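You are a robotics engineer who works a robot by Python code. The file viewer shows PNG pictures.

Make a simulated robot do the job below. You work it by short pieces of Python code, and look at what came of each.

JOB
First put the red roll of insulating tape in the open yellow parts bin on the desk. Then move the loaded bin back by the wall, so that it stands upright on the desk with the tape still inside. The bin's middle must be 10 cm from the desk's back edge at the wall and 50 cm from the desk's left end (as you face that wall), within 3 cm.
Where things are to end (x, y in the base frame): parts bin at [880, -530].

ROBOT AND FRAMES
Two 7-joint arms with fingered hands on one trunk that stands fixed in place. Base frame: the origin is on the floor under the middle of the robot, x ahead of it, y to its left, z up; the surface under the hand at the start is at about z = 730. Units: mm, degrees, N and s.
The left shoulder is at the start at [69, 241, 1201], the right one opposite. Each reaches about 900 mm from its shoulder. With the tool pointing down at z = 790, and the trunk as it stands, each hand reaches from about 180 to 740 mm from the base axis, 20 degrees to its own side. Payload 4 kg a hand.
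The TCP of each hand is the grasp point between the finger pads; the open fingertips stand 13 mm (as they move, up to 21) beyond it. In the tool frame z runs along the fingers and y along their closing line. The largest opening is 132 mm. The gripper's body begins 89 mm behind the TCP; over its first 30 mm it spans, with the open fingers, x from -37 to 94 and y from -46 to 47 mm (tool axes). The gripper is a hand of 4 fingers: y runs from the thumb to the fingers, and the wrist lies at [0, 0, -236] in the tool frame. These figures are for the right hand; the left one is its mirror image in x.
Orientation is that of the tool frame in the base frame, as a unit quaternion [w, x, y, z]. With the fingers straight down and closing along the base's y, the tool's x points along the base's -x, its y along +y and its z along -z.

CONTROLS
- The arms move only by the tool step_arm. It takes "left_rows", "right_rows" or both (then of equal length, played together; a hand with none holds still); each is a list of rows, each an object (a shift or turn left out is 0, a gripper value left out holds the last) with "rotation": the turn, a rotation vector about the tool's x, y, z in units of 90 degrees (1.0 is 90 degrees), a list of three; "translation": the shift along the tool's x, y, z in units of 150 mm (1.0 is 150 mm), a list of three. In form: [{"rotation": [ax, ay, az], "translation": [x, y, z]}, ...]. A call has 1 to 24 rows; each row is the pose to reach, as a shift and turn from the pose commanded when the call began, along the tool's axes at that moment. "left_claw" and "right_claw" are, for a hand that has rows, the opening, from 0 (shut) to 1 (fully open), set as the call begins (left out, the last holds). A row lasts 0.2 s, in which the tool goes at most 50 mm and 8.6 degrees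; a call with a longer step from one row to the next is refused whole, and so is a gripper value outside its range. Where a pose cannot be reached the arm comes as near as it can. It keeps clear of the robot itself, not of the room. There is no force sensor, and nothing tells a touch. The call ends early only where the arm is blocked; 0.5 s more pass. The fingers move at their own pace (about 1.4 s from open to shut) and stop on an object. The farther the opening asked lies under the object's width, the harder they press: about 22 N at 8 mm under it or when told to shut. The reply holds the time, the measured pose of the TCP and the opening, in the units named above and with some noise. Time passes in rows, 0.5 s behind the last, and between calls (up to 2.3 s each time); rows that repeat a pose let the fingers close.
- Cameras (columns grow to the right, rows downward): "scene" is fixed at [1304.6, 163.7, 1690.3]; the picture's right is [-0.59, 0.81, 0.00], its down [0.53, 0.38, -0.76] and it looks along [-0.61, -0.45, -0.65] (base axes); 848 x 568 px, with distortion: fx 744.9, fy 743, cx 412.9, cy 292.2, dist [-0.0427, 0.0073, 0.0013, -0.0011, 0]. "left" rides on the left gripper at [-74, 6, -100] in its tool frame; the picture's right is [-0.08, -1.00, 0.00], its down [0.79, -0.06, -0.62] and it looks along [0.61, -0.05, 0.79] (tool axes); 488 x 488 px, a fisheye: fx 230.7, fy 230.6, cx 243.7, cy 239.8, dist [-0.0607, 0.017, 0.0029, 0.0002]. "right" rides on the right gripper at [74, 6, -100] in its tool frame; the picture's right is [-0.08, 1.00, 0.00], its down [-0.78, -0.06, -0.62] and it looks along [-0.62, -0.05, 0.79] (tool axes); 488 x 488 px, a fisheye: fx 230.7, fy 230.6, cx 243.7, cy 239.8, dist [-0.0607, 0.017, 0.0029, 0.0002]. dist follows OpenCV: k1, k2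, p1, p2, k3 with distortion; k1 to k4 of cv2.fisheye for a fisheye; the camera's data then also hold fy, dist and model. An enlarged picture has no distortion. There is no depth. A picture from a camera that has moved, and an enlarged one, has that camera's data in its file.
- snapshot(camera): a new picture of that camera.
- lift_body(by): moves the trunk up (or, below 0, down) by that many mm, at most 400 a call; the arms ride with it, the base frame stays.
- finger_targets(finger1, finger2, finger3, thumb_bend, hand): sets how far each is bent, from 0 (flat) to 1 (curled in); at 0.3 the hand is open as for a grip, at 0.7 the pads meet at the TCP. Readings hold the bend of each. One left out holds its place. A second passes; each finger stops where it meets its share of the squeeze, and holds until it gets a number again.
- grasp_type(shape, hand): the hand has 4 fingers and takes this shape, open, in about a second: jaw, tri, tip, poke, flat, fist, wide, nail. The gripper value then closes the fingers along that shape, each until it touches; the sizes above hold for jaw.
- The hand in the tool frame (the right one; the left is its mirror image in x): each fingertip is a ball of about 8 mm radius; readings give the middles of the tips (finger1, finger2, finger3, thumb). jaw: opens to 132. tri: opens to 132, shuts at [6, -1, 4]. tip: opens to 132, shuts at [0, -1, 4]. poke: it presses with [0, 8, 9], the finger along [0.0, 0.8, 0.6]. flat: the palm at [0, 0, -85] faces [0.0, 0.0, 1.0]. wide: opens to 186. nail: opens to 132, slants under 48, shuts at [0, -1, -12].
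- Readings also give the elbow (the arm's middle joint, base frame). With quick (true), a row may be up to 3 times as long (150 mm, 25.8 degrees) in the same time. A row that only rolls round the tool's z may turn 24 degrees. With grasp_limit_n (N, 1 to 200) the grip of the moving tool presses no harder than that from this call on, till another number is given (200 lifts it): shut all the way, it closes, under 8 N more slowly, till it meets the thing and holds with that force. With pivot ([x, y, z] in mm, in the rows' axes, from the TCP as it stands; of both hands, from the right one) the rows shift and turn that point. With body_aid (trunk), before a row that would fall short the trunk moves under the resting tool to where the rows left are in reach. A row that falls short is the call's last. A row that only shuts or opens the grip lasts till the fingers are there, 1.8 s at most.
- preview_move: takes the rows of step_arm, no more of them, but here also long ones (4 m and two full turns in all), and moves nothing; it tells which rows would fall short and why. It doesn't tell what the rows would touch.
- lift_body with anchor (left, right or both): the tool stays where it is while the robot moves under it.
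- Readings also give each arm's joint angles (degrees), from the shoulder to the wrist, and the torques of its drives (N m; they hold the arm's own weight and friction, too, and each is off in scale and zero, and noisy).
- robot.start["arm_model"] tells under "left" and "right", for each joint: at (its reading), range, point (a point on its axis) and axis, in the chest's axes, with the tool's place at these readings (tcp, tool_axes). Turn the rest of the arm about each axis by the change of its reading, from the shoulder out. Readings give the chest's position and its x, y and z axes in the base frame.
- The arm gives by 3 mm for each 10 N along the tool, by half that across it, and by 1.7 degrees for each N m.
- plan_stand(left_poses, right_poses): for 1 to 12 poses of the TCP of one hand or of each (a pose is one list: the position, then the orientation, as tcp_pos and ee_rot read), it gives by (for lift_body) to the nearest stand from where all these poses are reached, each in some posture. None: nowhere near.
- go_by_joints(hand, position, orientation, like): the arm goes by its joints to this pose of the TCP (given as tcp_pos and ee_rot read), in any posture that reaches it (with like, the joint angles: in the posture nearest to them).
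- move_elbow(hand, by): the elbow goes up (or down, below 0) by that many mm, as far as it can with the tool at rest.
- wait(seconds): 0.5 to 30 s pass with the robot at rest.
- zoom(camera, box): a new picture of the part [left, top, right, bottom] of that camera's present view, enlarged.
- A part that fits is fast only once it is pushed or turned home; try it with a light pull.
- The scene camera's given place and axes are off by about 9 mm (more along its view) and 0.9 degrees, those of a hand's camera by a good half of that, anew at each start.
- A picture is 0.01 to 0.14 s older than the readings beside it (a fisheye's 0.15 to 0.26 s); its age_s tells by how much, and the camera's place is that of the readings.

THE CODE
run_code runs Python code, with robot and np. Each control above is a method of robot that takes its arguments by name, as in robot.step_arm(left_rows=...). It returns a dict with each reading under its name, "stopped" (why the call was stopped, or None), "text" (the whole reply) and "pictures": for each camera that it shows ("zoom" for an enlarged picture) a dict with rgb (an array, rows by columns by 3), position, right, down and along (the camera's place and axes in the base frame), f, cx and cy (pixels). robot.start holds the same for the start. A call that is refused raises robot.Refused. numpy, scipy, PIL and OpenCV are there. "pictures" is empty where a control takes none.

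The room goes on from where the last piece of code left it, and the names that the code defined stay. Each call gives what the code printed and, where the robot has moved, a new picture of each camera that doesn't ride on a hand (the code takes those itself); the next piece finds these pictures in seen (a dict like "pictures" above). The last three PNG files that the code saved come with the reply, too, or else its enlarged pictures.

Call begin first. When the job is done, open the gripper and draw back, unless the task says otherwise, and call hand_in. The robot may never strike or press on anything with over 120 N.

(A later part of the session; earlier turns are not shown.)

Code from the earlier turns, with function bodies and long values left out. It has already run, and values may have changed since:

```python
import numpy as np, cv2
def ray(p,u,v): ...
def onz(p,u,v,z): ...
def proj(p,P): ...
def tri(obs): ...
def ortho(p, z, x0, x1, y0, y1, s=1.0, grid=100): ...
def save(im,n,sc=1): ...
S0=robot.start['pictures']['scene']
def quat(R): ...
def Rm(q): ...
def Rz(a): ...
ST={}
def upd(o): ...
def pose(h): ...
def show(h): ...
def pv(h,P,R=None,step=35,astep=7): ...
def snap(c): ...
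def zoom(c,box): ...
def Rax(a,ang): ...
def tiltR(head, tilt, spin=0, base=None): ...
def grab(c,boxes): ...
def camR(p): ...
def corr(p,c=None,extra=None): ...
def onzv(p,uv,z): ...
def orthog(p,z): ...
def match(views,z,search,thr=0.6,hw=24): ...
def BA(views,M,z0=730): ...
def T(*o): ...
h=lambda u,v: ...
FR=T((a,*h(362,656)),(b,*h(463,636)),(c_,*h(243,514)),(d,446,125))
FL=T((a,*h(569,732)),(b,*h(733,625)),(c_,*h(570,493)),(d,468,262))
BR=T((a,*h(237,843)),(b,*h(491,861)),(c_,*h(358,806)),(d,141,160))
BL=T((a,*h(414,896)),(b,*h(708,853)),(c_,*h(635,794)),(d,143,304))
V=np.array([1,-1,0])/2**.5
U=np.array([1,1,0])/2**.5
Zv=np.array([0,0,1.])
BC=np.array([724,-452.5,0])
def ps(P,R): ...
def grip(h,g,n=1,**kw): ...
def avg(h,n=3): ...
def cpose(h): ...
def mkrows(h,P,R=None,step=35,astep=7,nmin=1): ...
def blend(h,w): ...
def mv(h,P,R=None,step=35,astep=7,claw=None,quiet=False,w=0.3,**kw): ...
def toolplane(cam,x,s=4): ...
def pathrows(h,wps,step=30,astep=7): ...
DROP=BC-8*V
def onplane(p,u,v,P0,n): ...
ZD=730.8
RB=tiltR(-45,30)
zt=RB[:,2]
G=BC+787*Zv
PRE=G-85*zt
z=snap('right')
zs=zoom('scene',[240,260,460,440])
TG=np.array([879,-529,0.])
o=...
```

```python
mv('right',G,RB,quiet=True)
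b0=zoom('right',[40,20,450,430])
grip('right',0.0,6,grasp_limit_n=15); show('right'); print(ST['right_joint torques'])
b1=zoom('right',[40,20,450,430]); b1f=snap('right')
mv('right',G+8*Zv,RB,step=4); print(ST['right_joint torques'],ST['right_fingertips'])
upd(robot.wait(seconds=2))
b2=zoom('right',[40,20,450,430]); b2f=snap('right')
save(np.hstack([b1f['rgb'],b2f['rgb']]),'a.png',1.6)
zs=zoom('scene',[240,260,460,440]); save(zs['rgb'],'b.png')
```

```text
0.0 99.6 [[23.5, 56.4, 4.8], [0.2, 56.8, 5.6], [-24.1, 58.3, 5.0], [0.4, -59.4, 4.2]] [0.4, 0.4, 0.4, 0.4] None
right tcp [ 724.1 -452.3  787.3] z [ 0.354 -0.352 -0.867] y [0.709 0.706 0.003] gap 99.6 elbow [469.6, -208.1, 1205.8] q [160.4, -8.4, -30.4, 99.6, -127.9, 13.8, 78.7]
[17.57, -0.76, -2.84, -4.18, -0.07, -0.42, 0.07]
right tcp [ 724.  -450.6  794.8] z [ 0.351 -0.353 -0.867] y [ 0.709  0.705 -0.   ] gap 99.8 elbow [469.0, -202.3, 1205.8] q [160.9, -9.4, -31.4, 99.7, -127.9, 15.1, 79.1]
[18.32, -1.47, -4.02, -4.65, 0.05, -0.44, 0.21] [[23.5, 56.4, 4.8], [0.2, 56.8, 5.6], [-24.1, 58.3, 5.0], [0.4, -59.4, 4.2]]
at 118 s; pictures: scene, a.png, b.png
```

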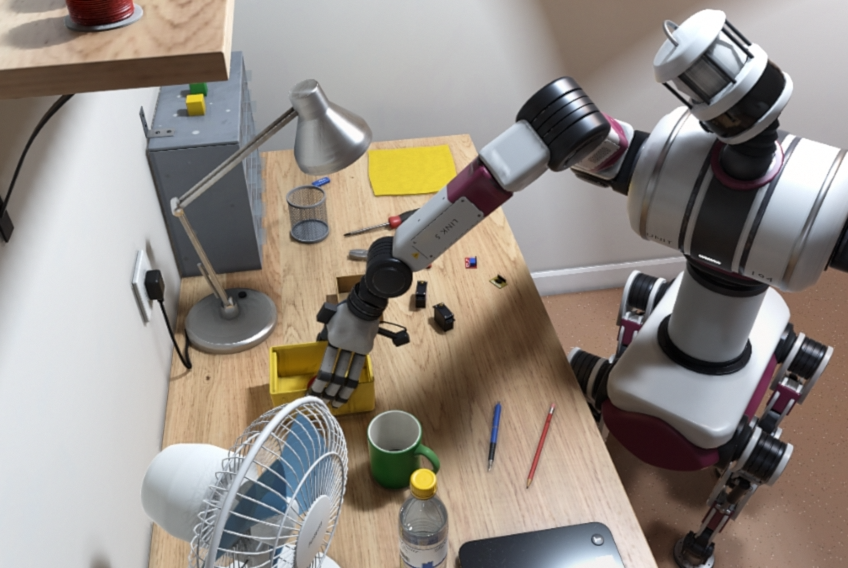

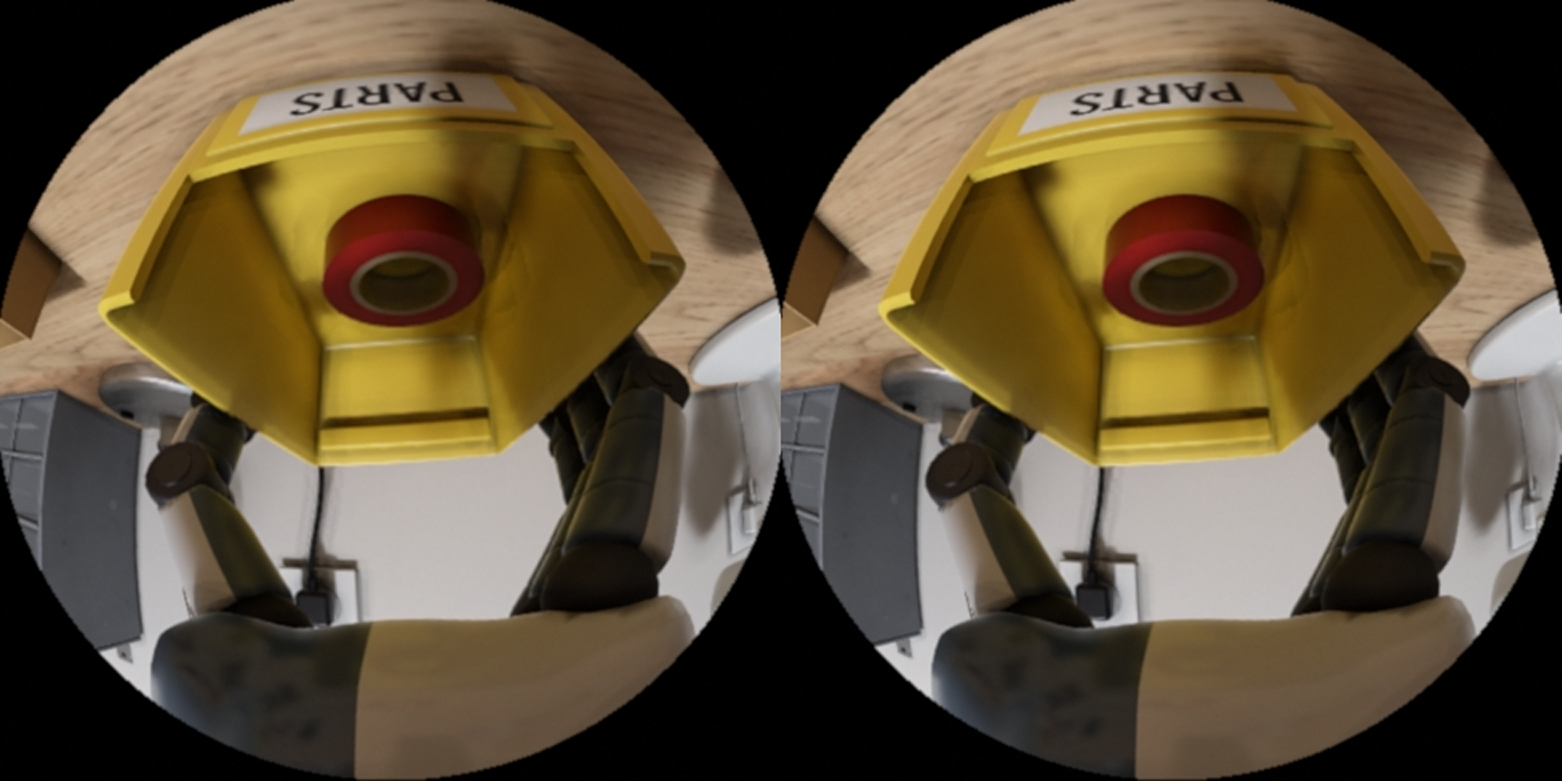

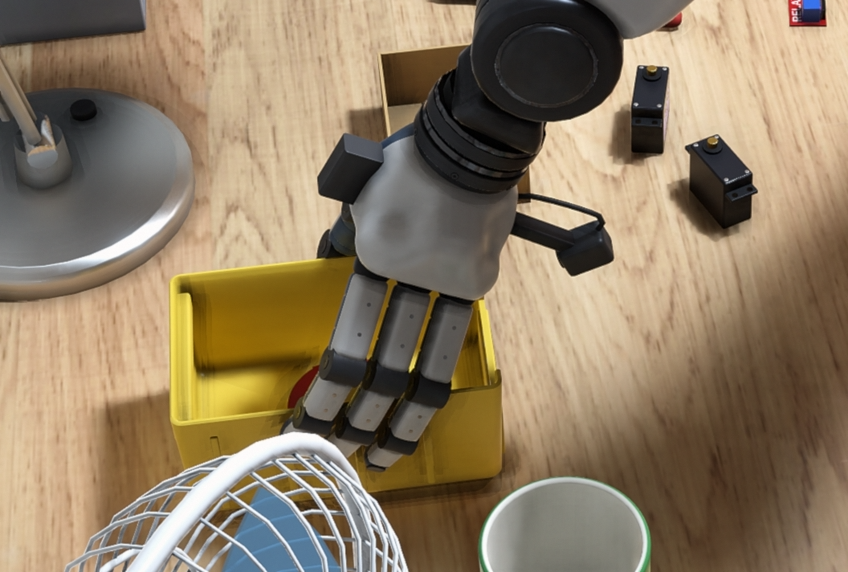

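```python
mv('right',G+11*Zv,RB,step=4,quiet=True)
mv('right',BC+0.8*(TG-BC)+798*Zv,RB,step=9); print(ST['right_joint torques'],ST['right_fingertips'])
upd(robot.wait(seconds=0.5))
b3f=snap('right')
save(np.hstack([b2f['rgb'],b3f['rgb']]),'a.png',1.6)
zs=zoom('scene',[120,280,400,480]); save(zs['rgb'],'b.png')
```

```text
right tcp [ 848.5 -512.7  798.5] z [ 0.359 -0.356 -0.863] y [ 0.703  0.711 -0.001] gap 99.8 elbow [519.4, -250.6, 1103.2] q [139.9, -2.1, -47.7, 57.7, -133.3, 37.9, 96.1]
[22.24, -1.84, -3.81, -4.29, -0.05, -0.69, 0.05] [[23.5, 56.4, 4.8], [0.2, 56.8, 5.6], [-23.1, 56.9, 5.0], [0.4, -59.4, 4.2]]
at 123 s; pictures: scene, a.png, b.png
```

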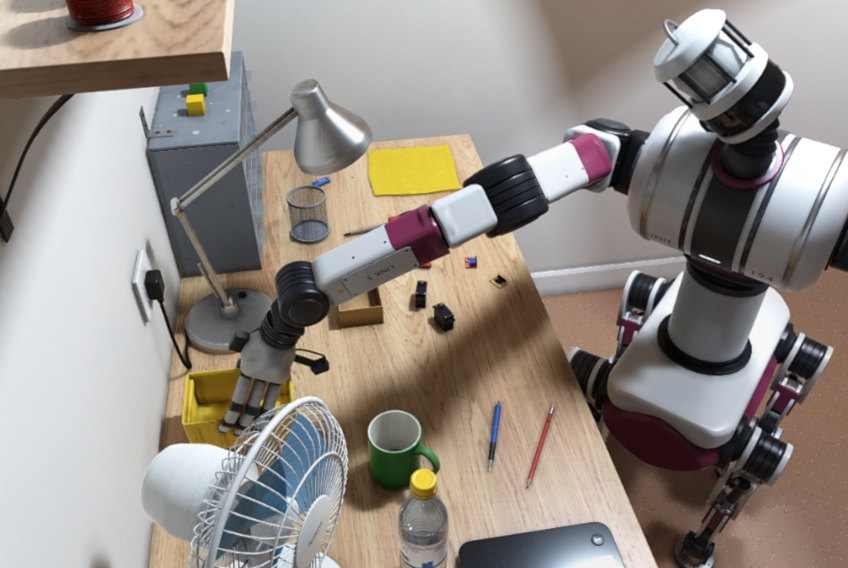

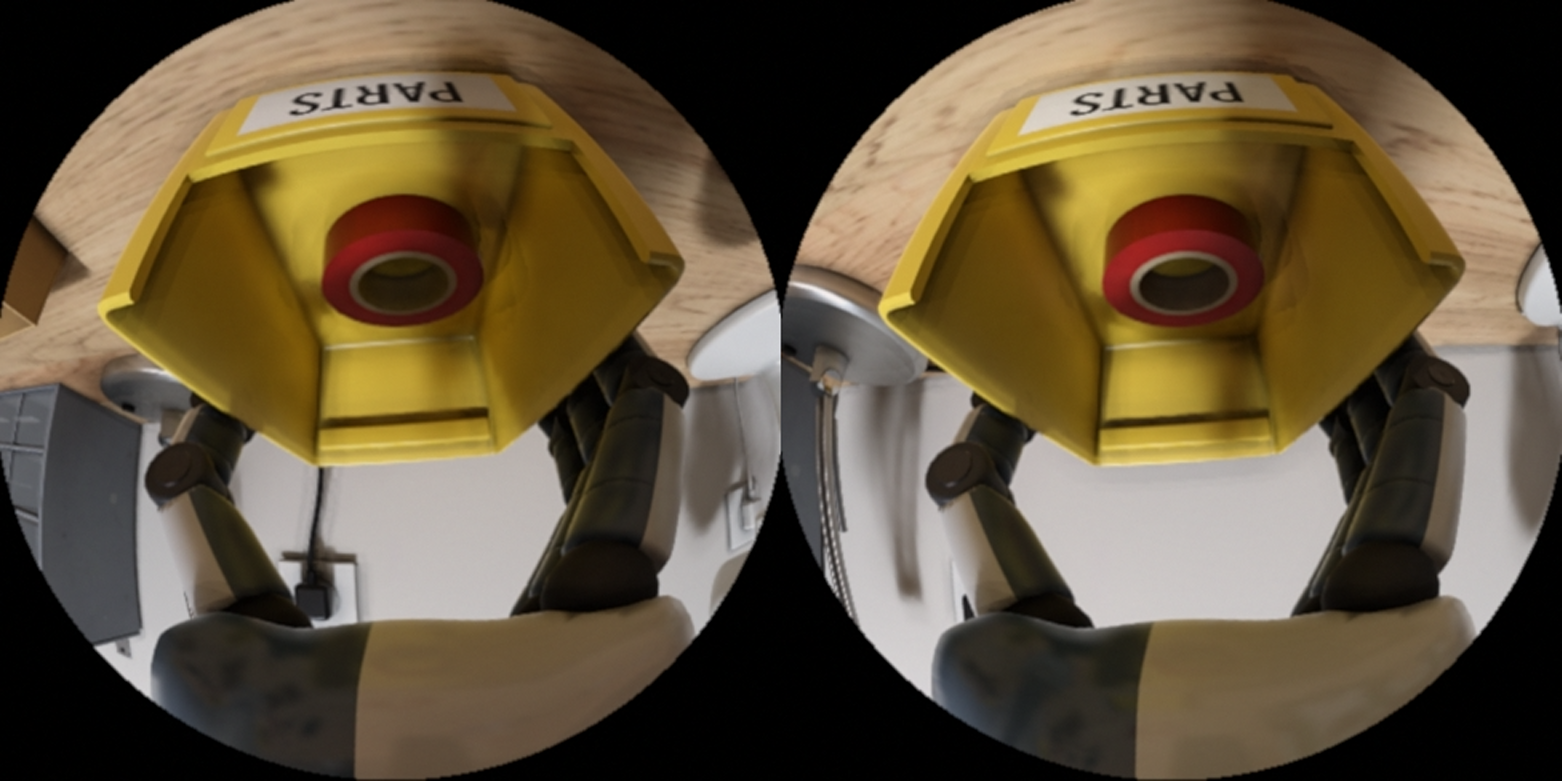

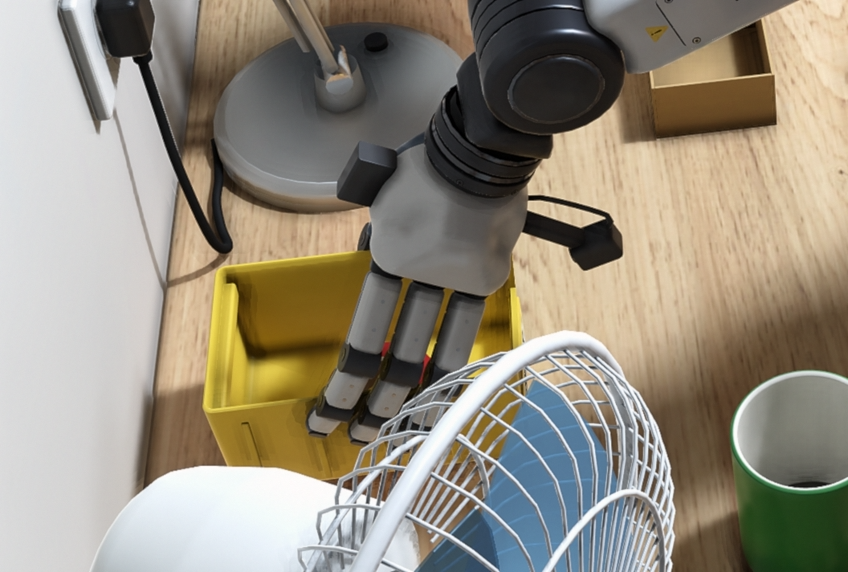

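```python
mv('right',TG+797*Zv,RB,step=6); print(ST['right_joint torques'])
t0=ST['right_joint torques'][0]
for zz in (792,789,787.5,786.3,785):
    mv('right',TG+zz*Zv,RB,step=3,quiet=True,w=0); tq=ST['right_joint torques']
    print(zz,ST['right_tcp_pos'],tq)
    if tq[0]<t0-2.0: break
b4f=snap('right')
save(np.hstack([b3f['rgb'],b4f['rgb']]),'a.png',1.6)
zs=zoom('scene',[120,280,400,480]); save(zs['rgb'],'b.png')
```

```text
right tcp [ 878.4 -530.4  797.3] z [ 0.359 -0.356 -0.863] y [ 0.703  0.711 -0.001] gap 99.8 elbow [525.5, -286.5, 1061.6] q [133.0, 3.7, -51.9, 39.6, -134.9, 45.9, 103.6]
[22.77, -1.48, -3.16, -4.36, -0.12, -0.71, 0.11]
792 [878.9, -529.5, 791.4] [22.5, -0.93, -3.38, -4.94, -0.06, -0.7, 0.15]
789 [879.6, -528.5, 788.9] [22.92, -0.84, -3.06, -4.27, -0.14, -0.63, 0.11]
787.5 [879.4, -529.9, 787.5] [22.42, -0.91, -3.41, -4.21, -0.15, -0.56, 0.06]
786.3 [879.8, -528.8, 786.3] [22.95, -1.06, -3.15, -3.9, -0.07, -0.61, 0.06]
785 [880.1, -528.9, 786.1] [20.71, -0.51, -2.45, -3.87, -0.03, -0.42, 0.09]
at 128 s; pictures: scene, a.png, b.png
```

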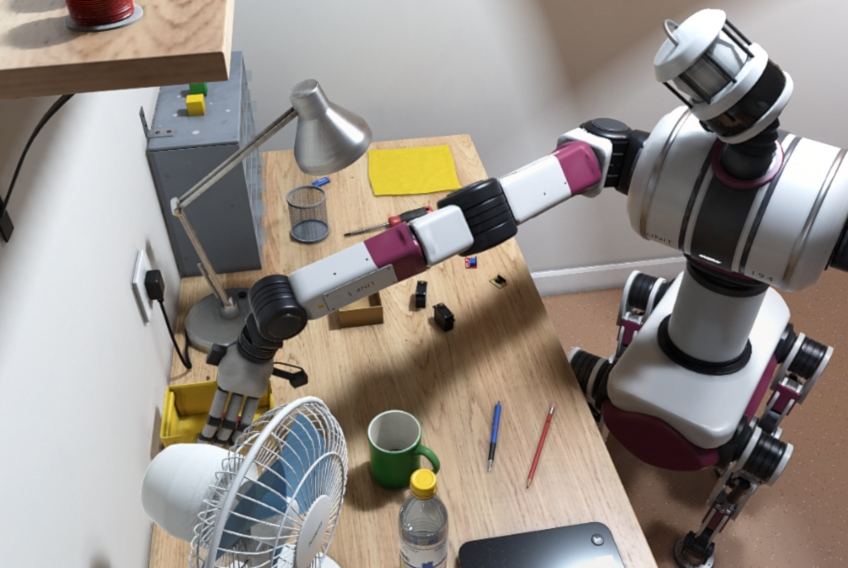

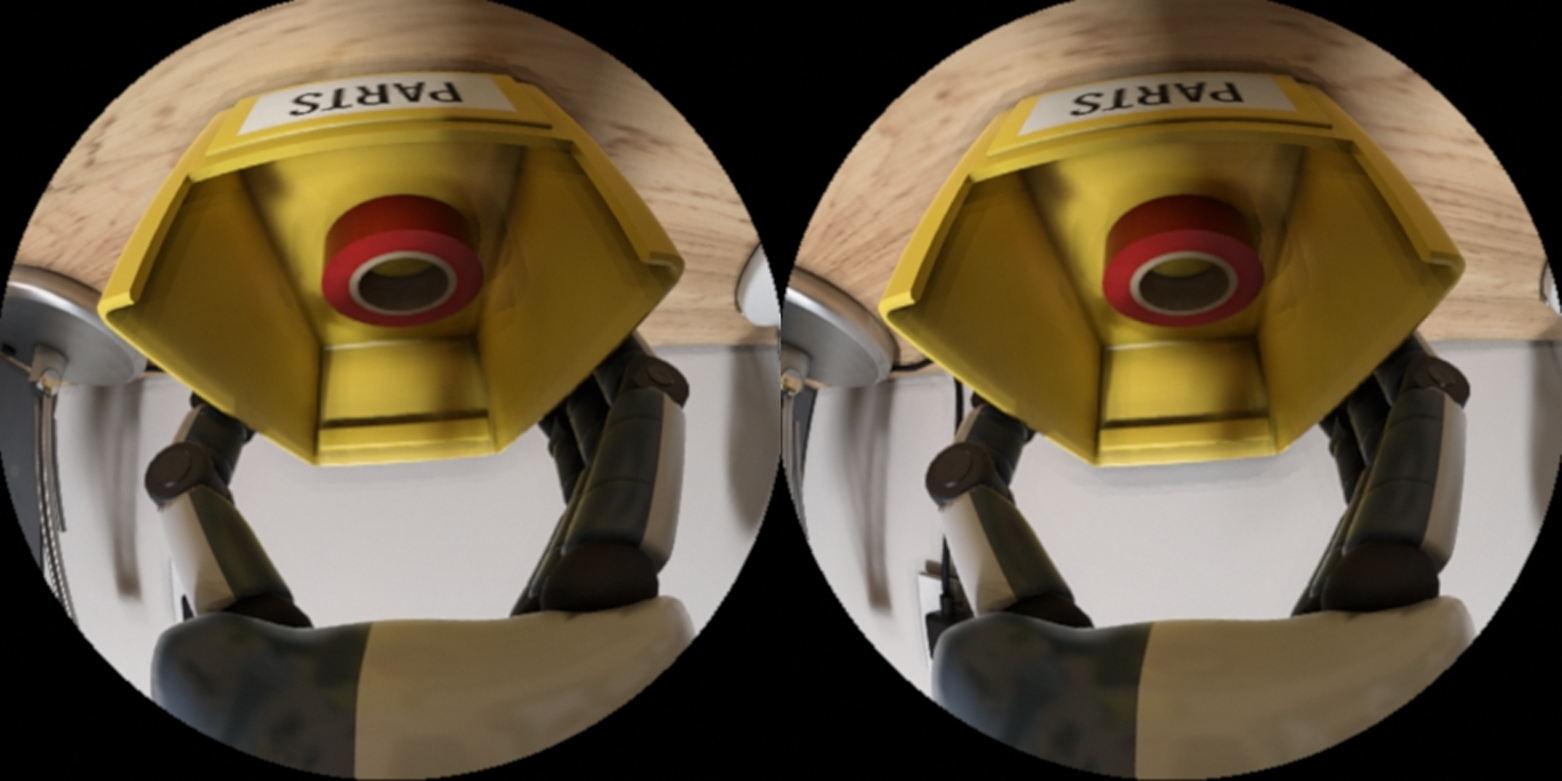

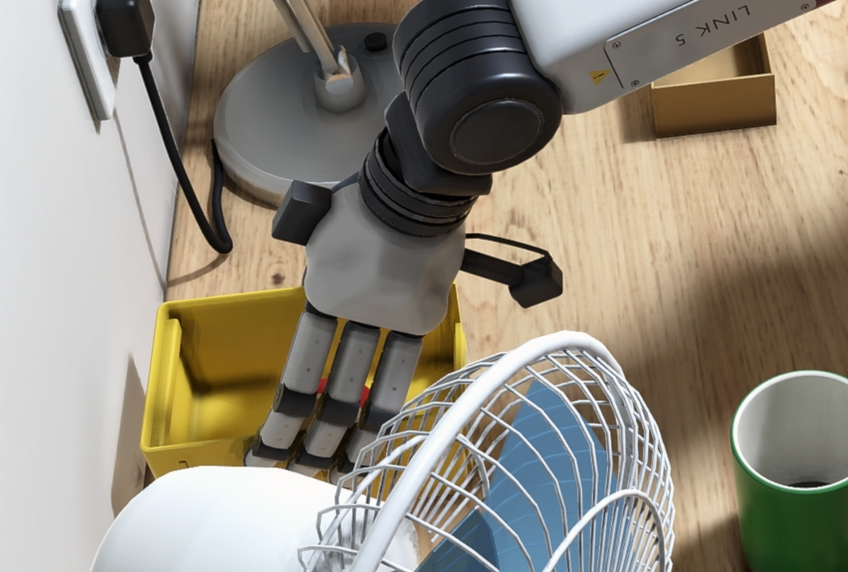

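```python
mv('right',TG+786*Zv,RB,quiet=True,w=0)
grip('right',1.0,6)
mv('right',TG+786*Zv-45*zt,RB,step=8)
mv('right',TG+786*Zv-100*zt,RB,step=14)
upd(robot.wait(seconds=0.5))
zA=zoom('right',[100,80,400,380]); zA['cam']='right'; save(zA['rgb'],'a.png',2)
D_=TG-BC
print([ (proj(corr(zA),X+D_)*2).round() for X in (FR,FL,BR,BL)])
mv('right',[735,-420,880],RB,step=15)
upd(robot.wait(seconds=0.5))
zB=zoom('right',[150,130,370,350]); zB['cam']='right'; save(zB['rgb'],'c.png',2)
print([ (proj(corr(zB),X+D_)*2).round() for X in (FR,FL,BR,BL)])
zs=zoom('scene',[120,320,330,480]); zs['cam']='scene'; save(zs['rgb'],'b.png')
print([ (proj(corr(zs),X+D_)).round() for X in (FR,FL,BR,BL)])
```

```text
1.0 131.3 [[22.9, 74.0, 5.0], [0.7, 73.8, 5.1], [-23.4, 74.1, 6.4], [-0.3, -75.0, 2.5]] [0.3, 0.3, 0.3, 0.31] None
right tcp [ 864.1 -513.   822.8] z [ 0.349 -0.354 -0.868] y [ 0.71   0.705 -0.003] gap 131.3 elbow [519.3, -263.8, 1098.4] q [140.1, -0.4, -49.4, 50.0, -136.8, 44.3, 101.3]
right tcp [ 842.6 -492.3  875.4] z [ 0.356 -0.353 -0.866] y [0.707 0.707 0.003] gap 131.3 elbow [505.9, -230.2, 1144.1] q [148.0, -5.9, -49.9, 60.7, -135.6, 44.6, 97.7]
[array([262., 263.]), array([643., 226.]), array([385., 508.]), array([558., 497.])]
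right tcp [ 736.1 -422.   878. ] z [ 0.356 -0.353 -0.866] y [0.707 0.707 0.003] gap 131.3 elbow [435.2, -163.1, 1236.2] q [169.4, -16.2, -34.2, 97.9, -140.3, 26.8, 93.3]
[array([336., 374.]), array([673., 351.]), array([383., 533.]), array([591., 521.])]
[array([581., 194.]), array([585., 366.]), array([220., 238.]), array([197., 418.])]
at 139 s; pictures: scene, a.png, c.png, b.png
```

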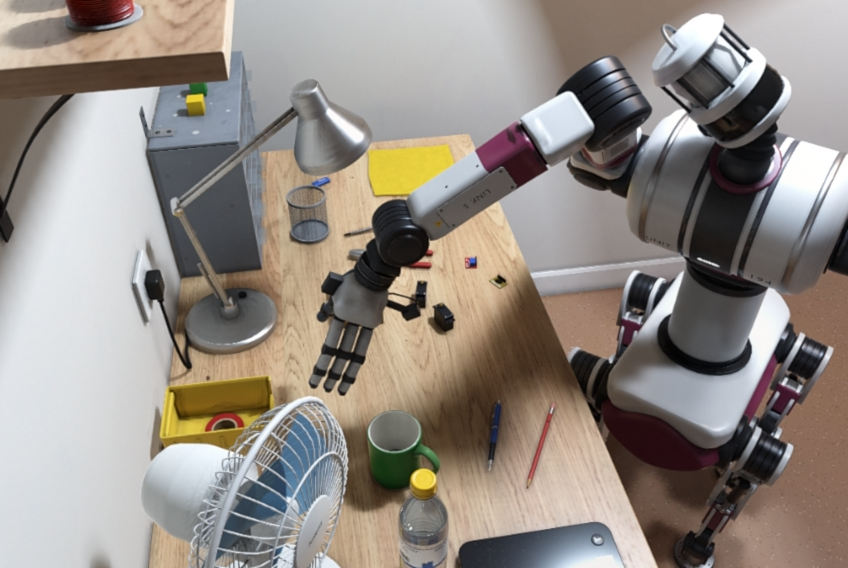

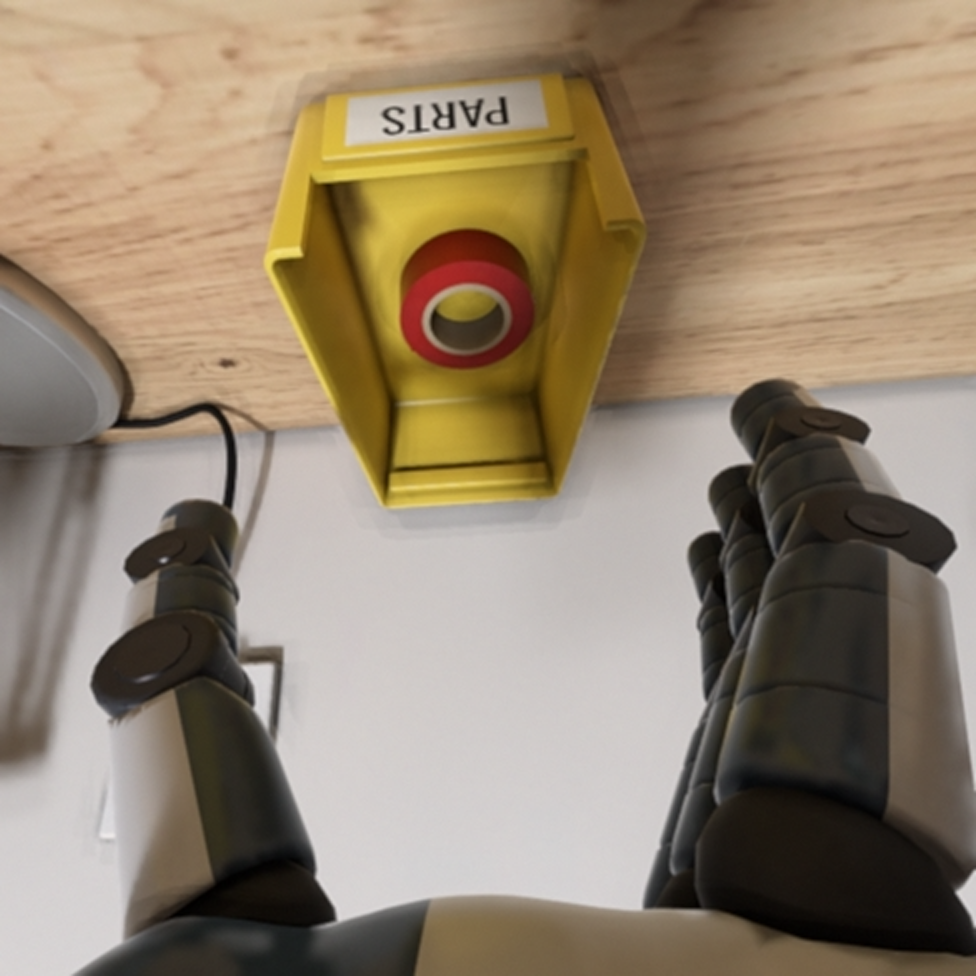

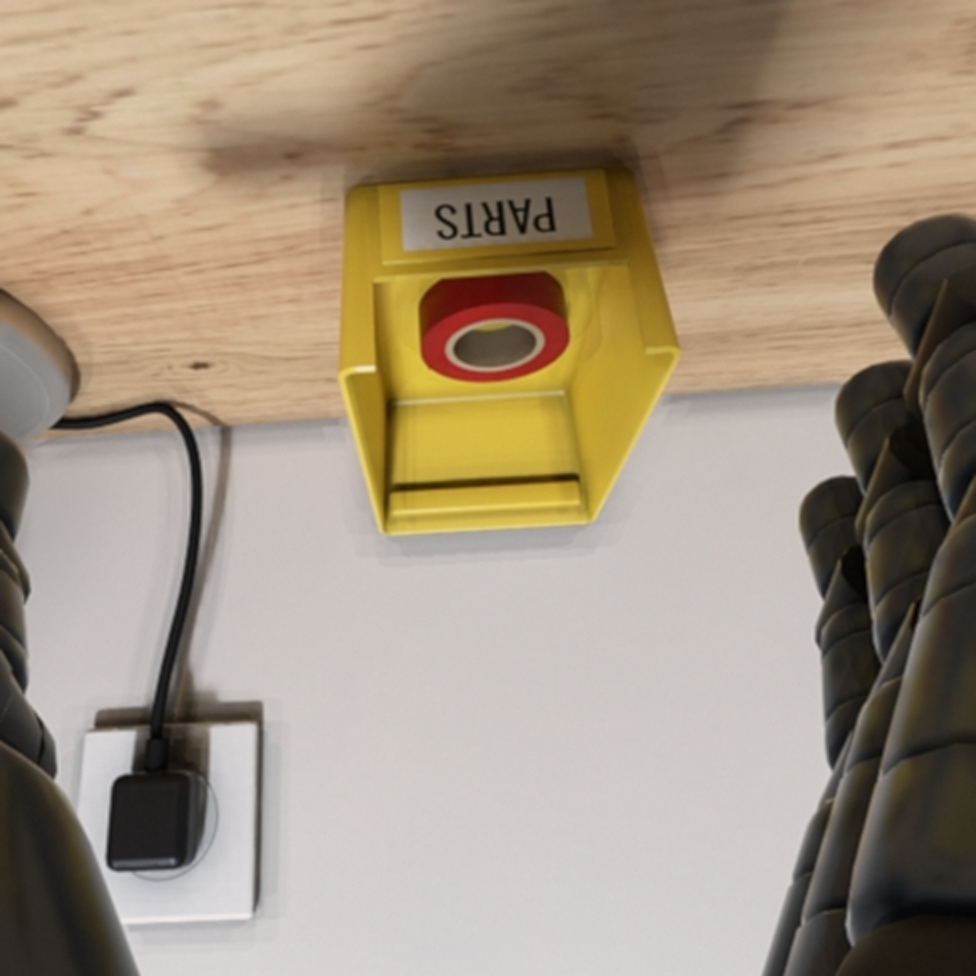

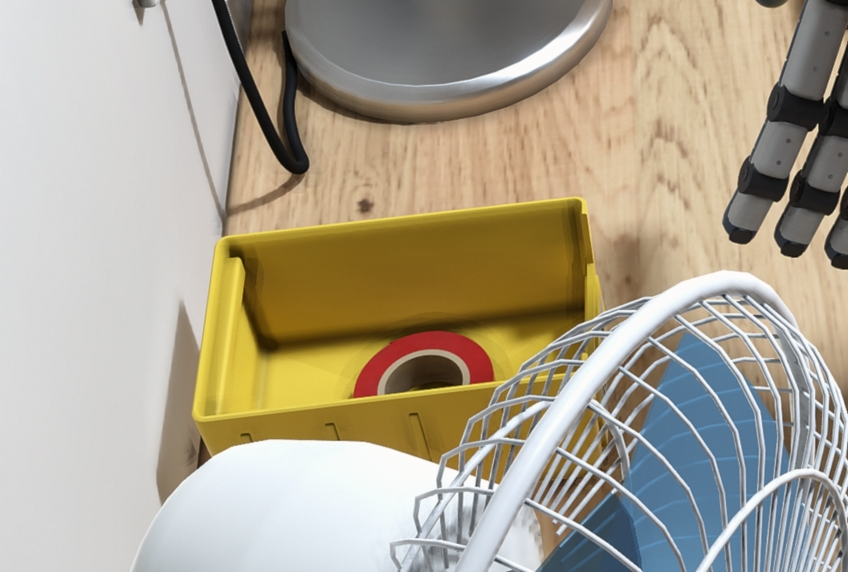

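```python
A,B,S=corr(zA),corr(zB),corr(zs)
c=[T((A,*h(267,261)),(B,*h(341,374)),(S,583,199)),T((A,*h(643,225)),(B,*h(678,351))),T((A,*h(386,506)),(B,*h(385,533)),(S,220,239)),T((A,*h(556,495)),(B,*h(591,520)),(S,196,419))]
Cn=np.mean(c,0); be=onz(A,*h(660,401),ZD)@V
print('middle',Cn.round(1),'from back',be-Cn@V,'from left end',749.5-Cn@U)
o=upd(robot.lift_body(by=140)); show('right'); show('left'); print(o['stopped']); blend('right',1); blend('left',1)
o=robot.preview_move(right_rows=pathrows('right',[([600,-300,1010],tiltR(-45,15))])); print(o['text'])
if 'every row is in reach' in o['text']: mv('right',[600,-300,1010],tiltR(-45,15),step=20)
upd(robot.wait(seconds=2))
Sn=snap('scene'); save(np.vstack([S0['rgb'],Sn['rgb']]),'a.png')
save(zoom('right',[150,150,340,340])['rgb'],'b.png',1.6)
```

```text
[ 787.4 -506.8  806.2] [0.5, 0.5, 1.0]
[ 857.5 -435.4  807.5] [0.7, 0.7]
[ 900.1 -620.8  805.6] [0.8, 0.6, 0.4]
[ 971.8 -550.7  805.2] [0.8, 0.7, 0.1]
middle [ 879.2 -528.4  806.1] from back 100.80535386018107 from left end 501.4721401028979
right tcp [ 737.9 -420.  1016.7] z [ 0.354 -0.354 -0.866] y [0.712 0.703 0.004] gap 131.3 elbow [388.0, -191.6, 1318.4] q [129.4, -12.4, -40.0, 69.6, -145.7, 38.9, 107.2]
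left tcp [560.2 402.7 931.4] z [ 0.002  0.003 -1.   ] y [-0.94  -0.341 -0.003] gap 132.3 elbow [278.1, 501.3, 1278.2] q [135.7, 52.6, 35.5, 93.1, 112.0, 67.4, 45.4]
None
every row is in reach
right fingertips at the last pose, as now bent (base frame): [[634.0, -234.0, 1003.0], [650.0, -249.0, 1009.0], [666.0, -265.0, 1014.0], [544.0, -355.0, 1011.0]]
right tcp [ 596.4 -301.1 1012.8] z [ 0.183 -0.186 -0.965] y [ 0.702  0.712 -0.004] gap 131.3 elbow [306.6, -150.1, 1410.6] q [152.1, -16.7, -19.0, 99.6, -156.5, 38.6, 113.4]
at 146 s; pictures: scene, a.png, b.png
```

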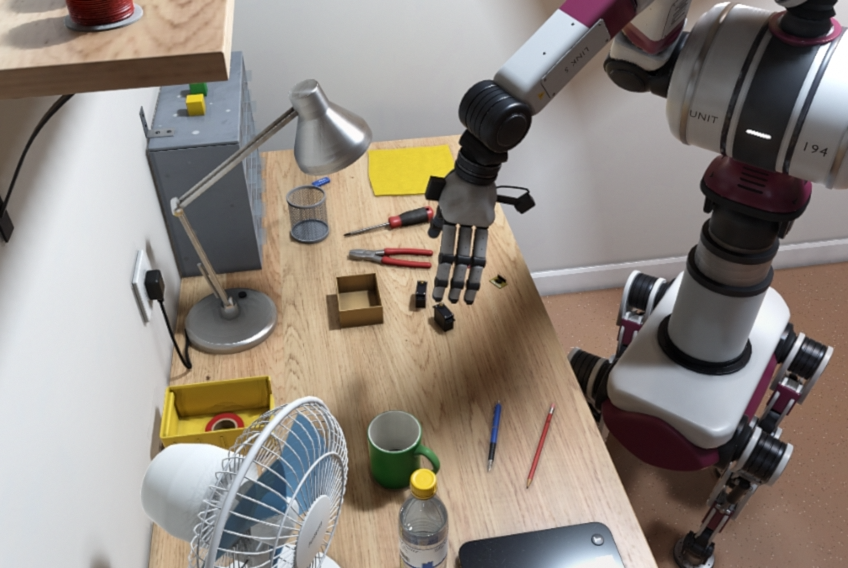

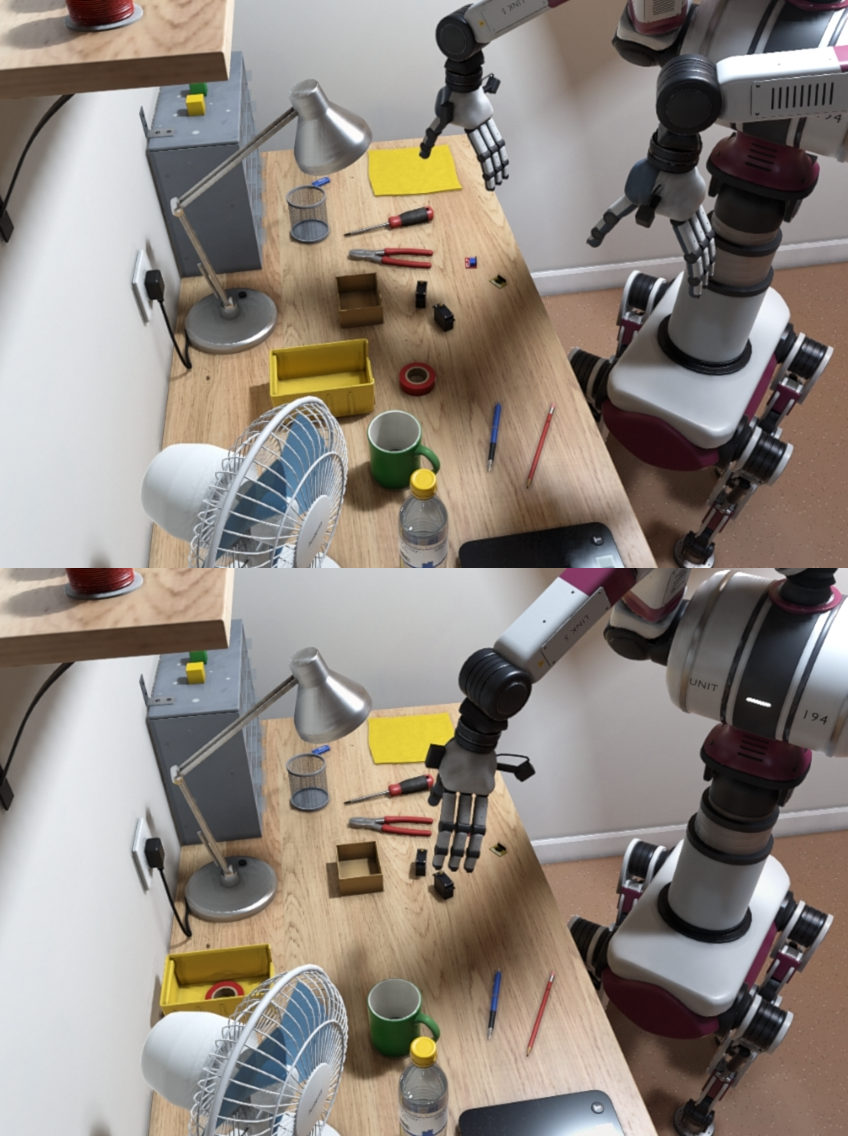

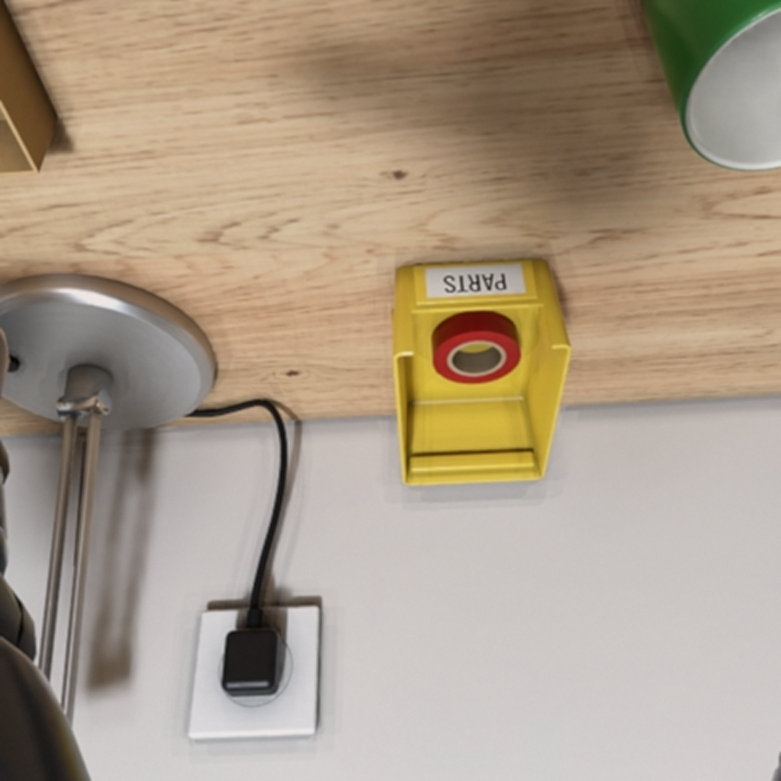

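Request:
hand_in()

```text
Handed in.
```

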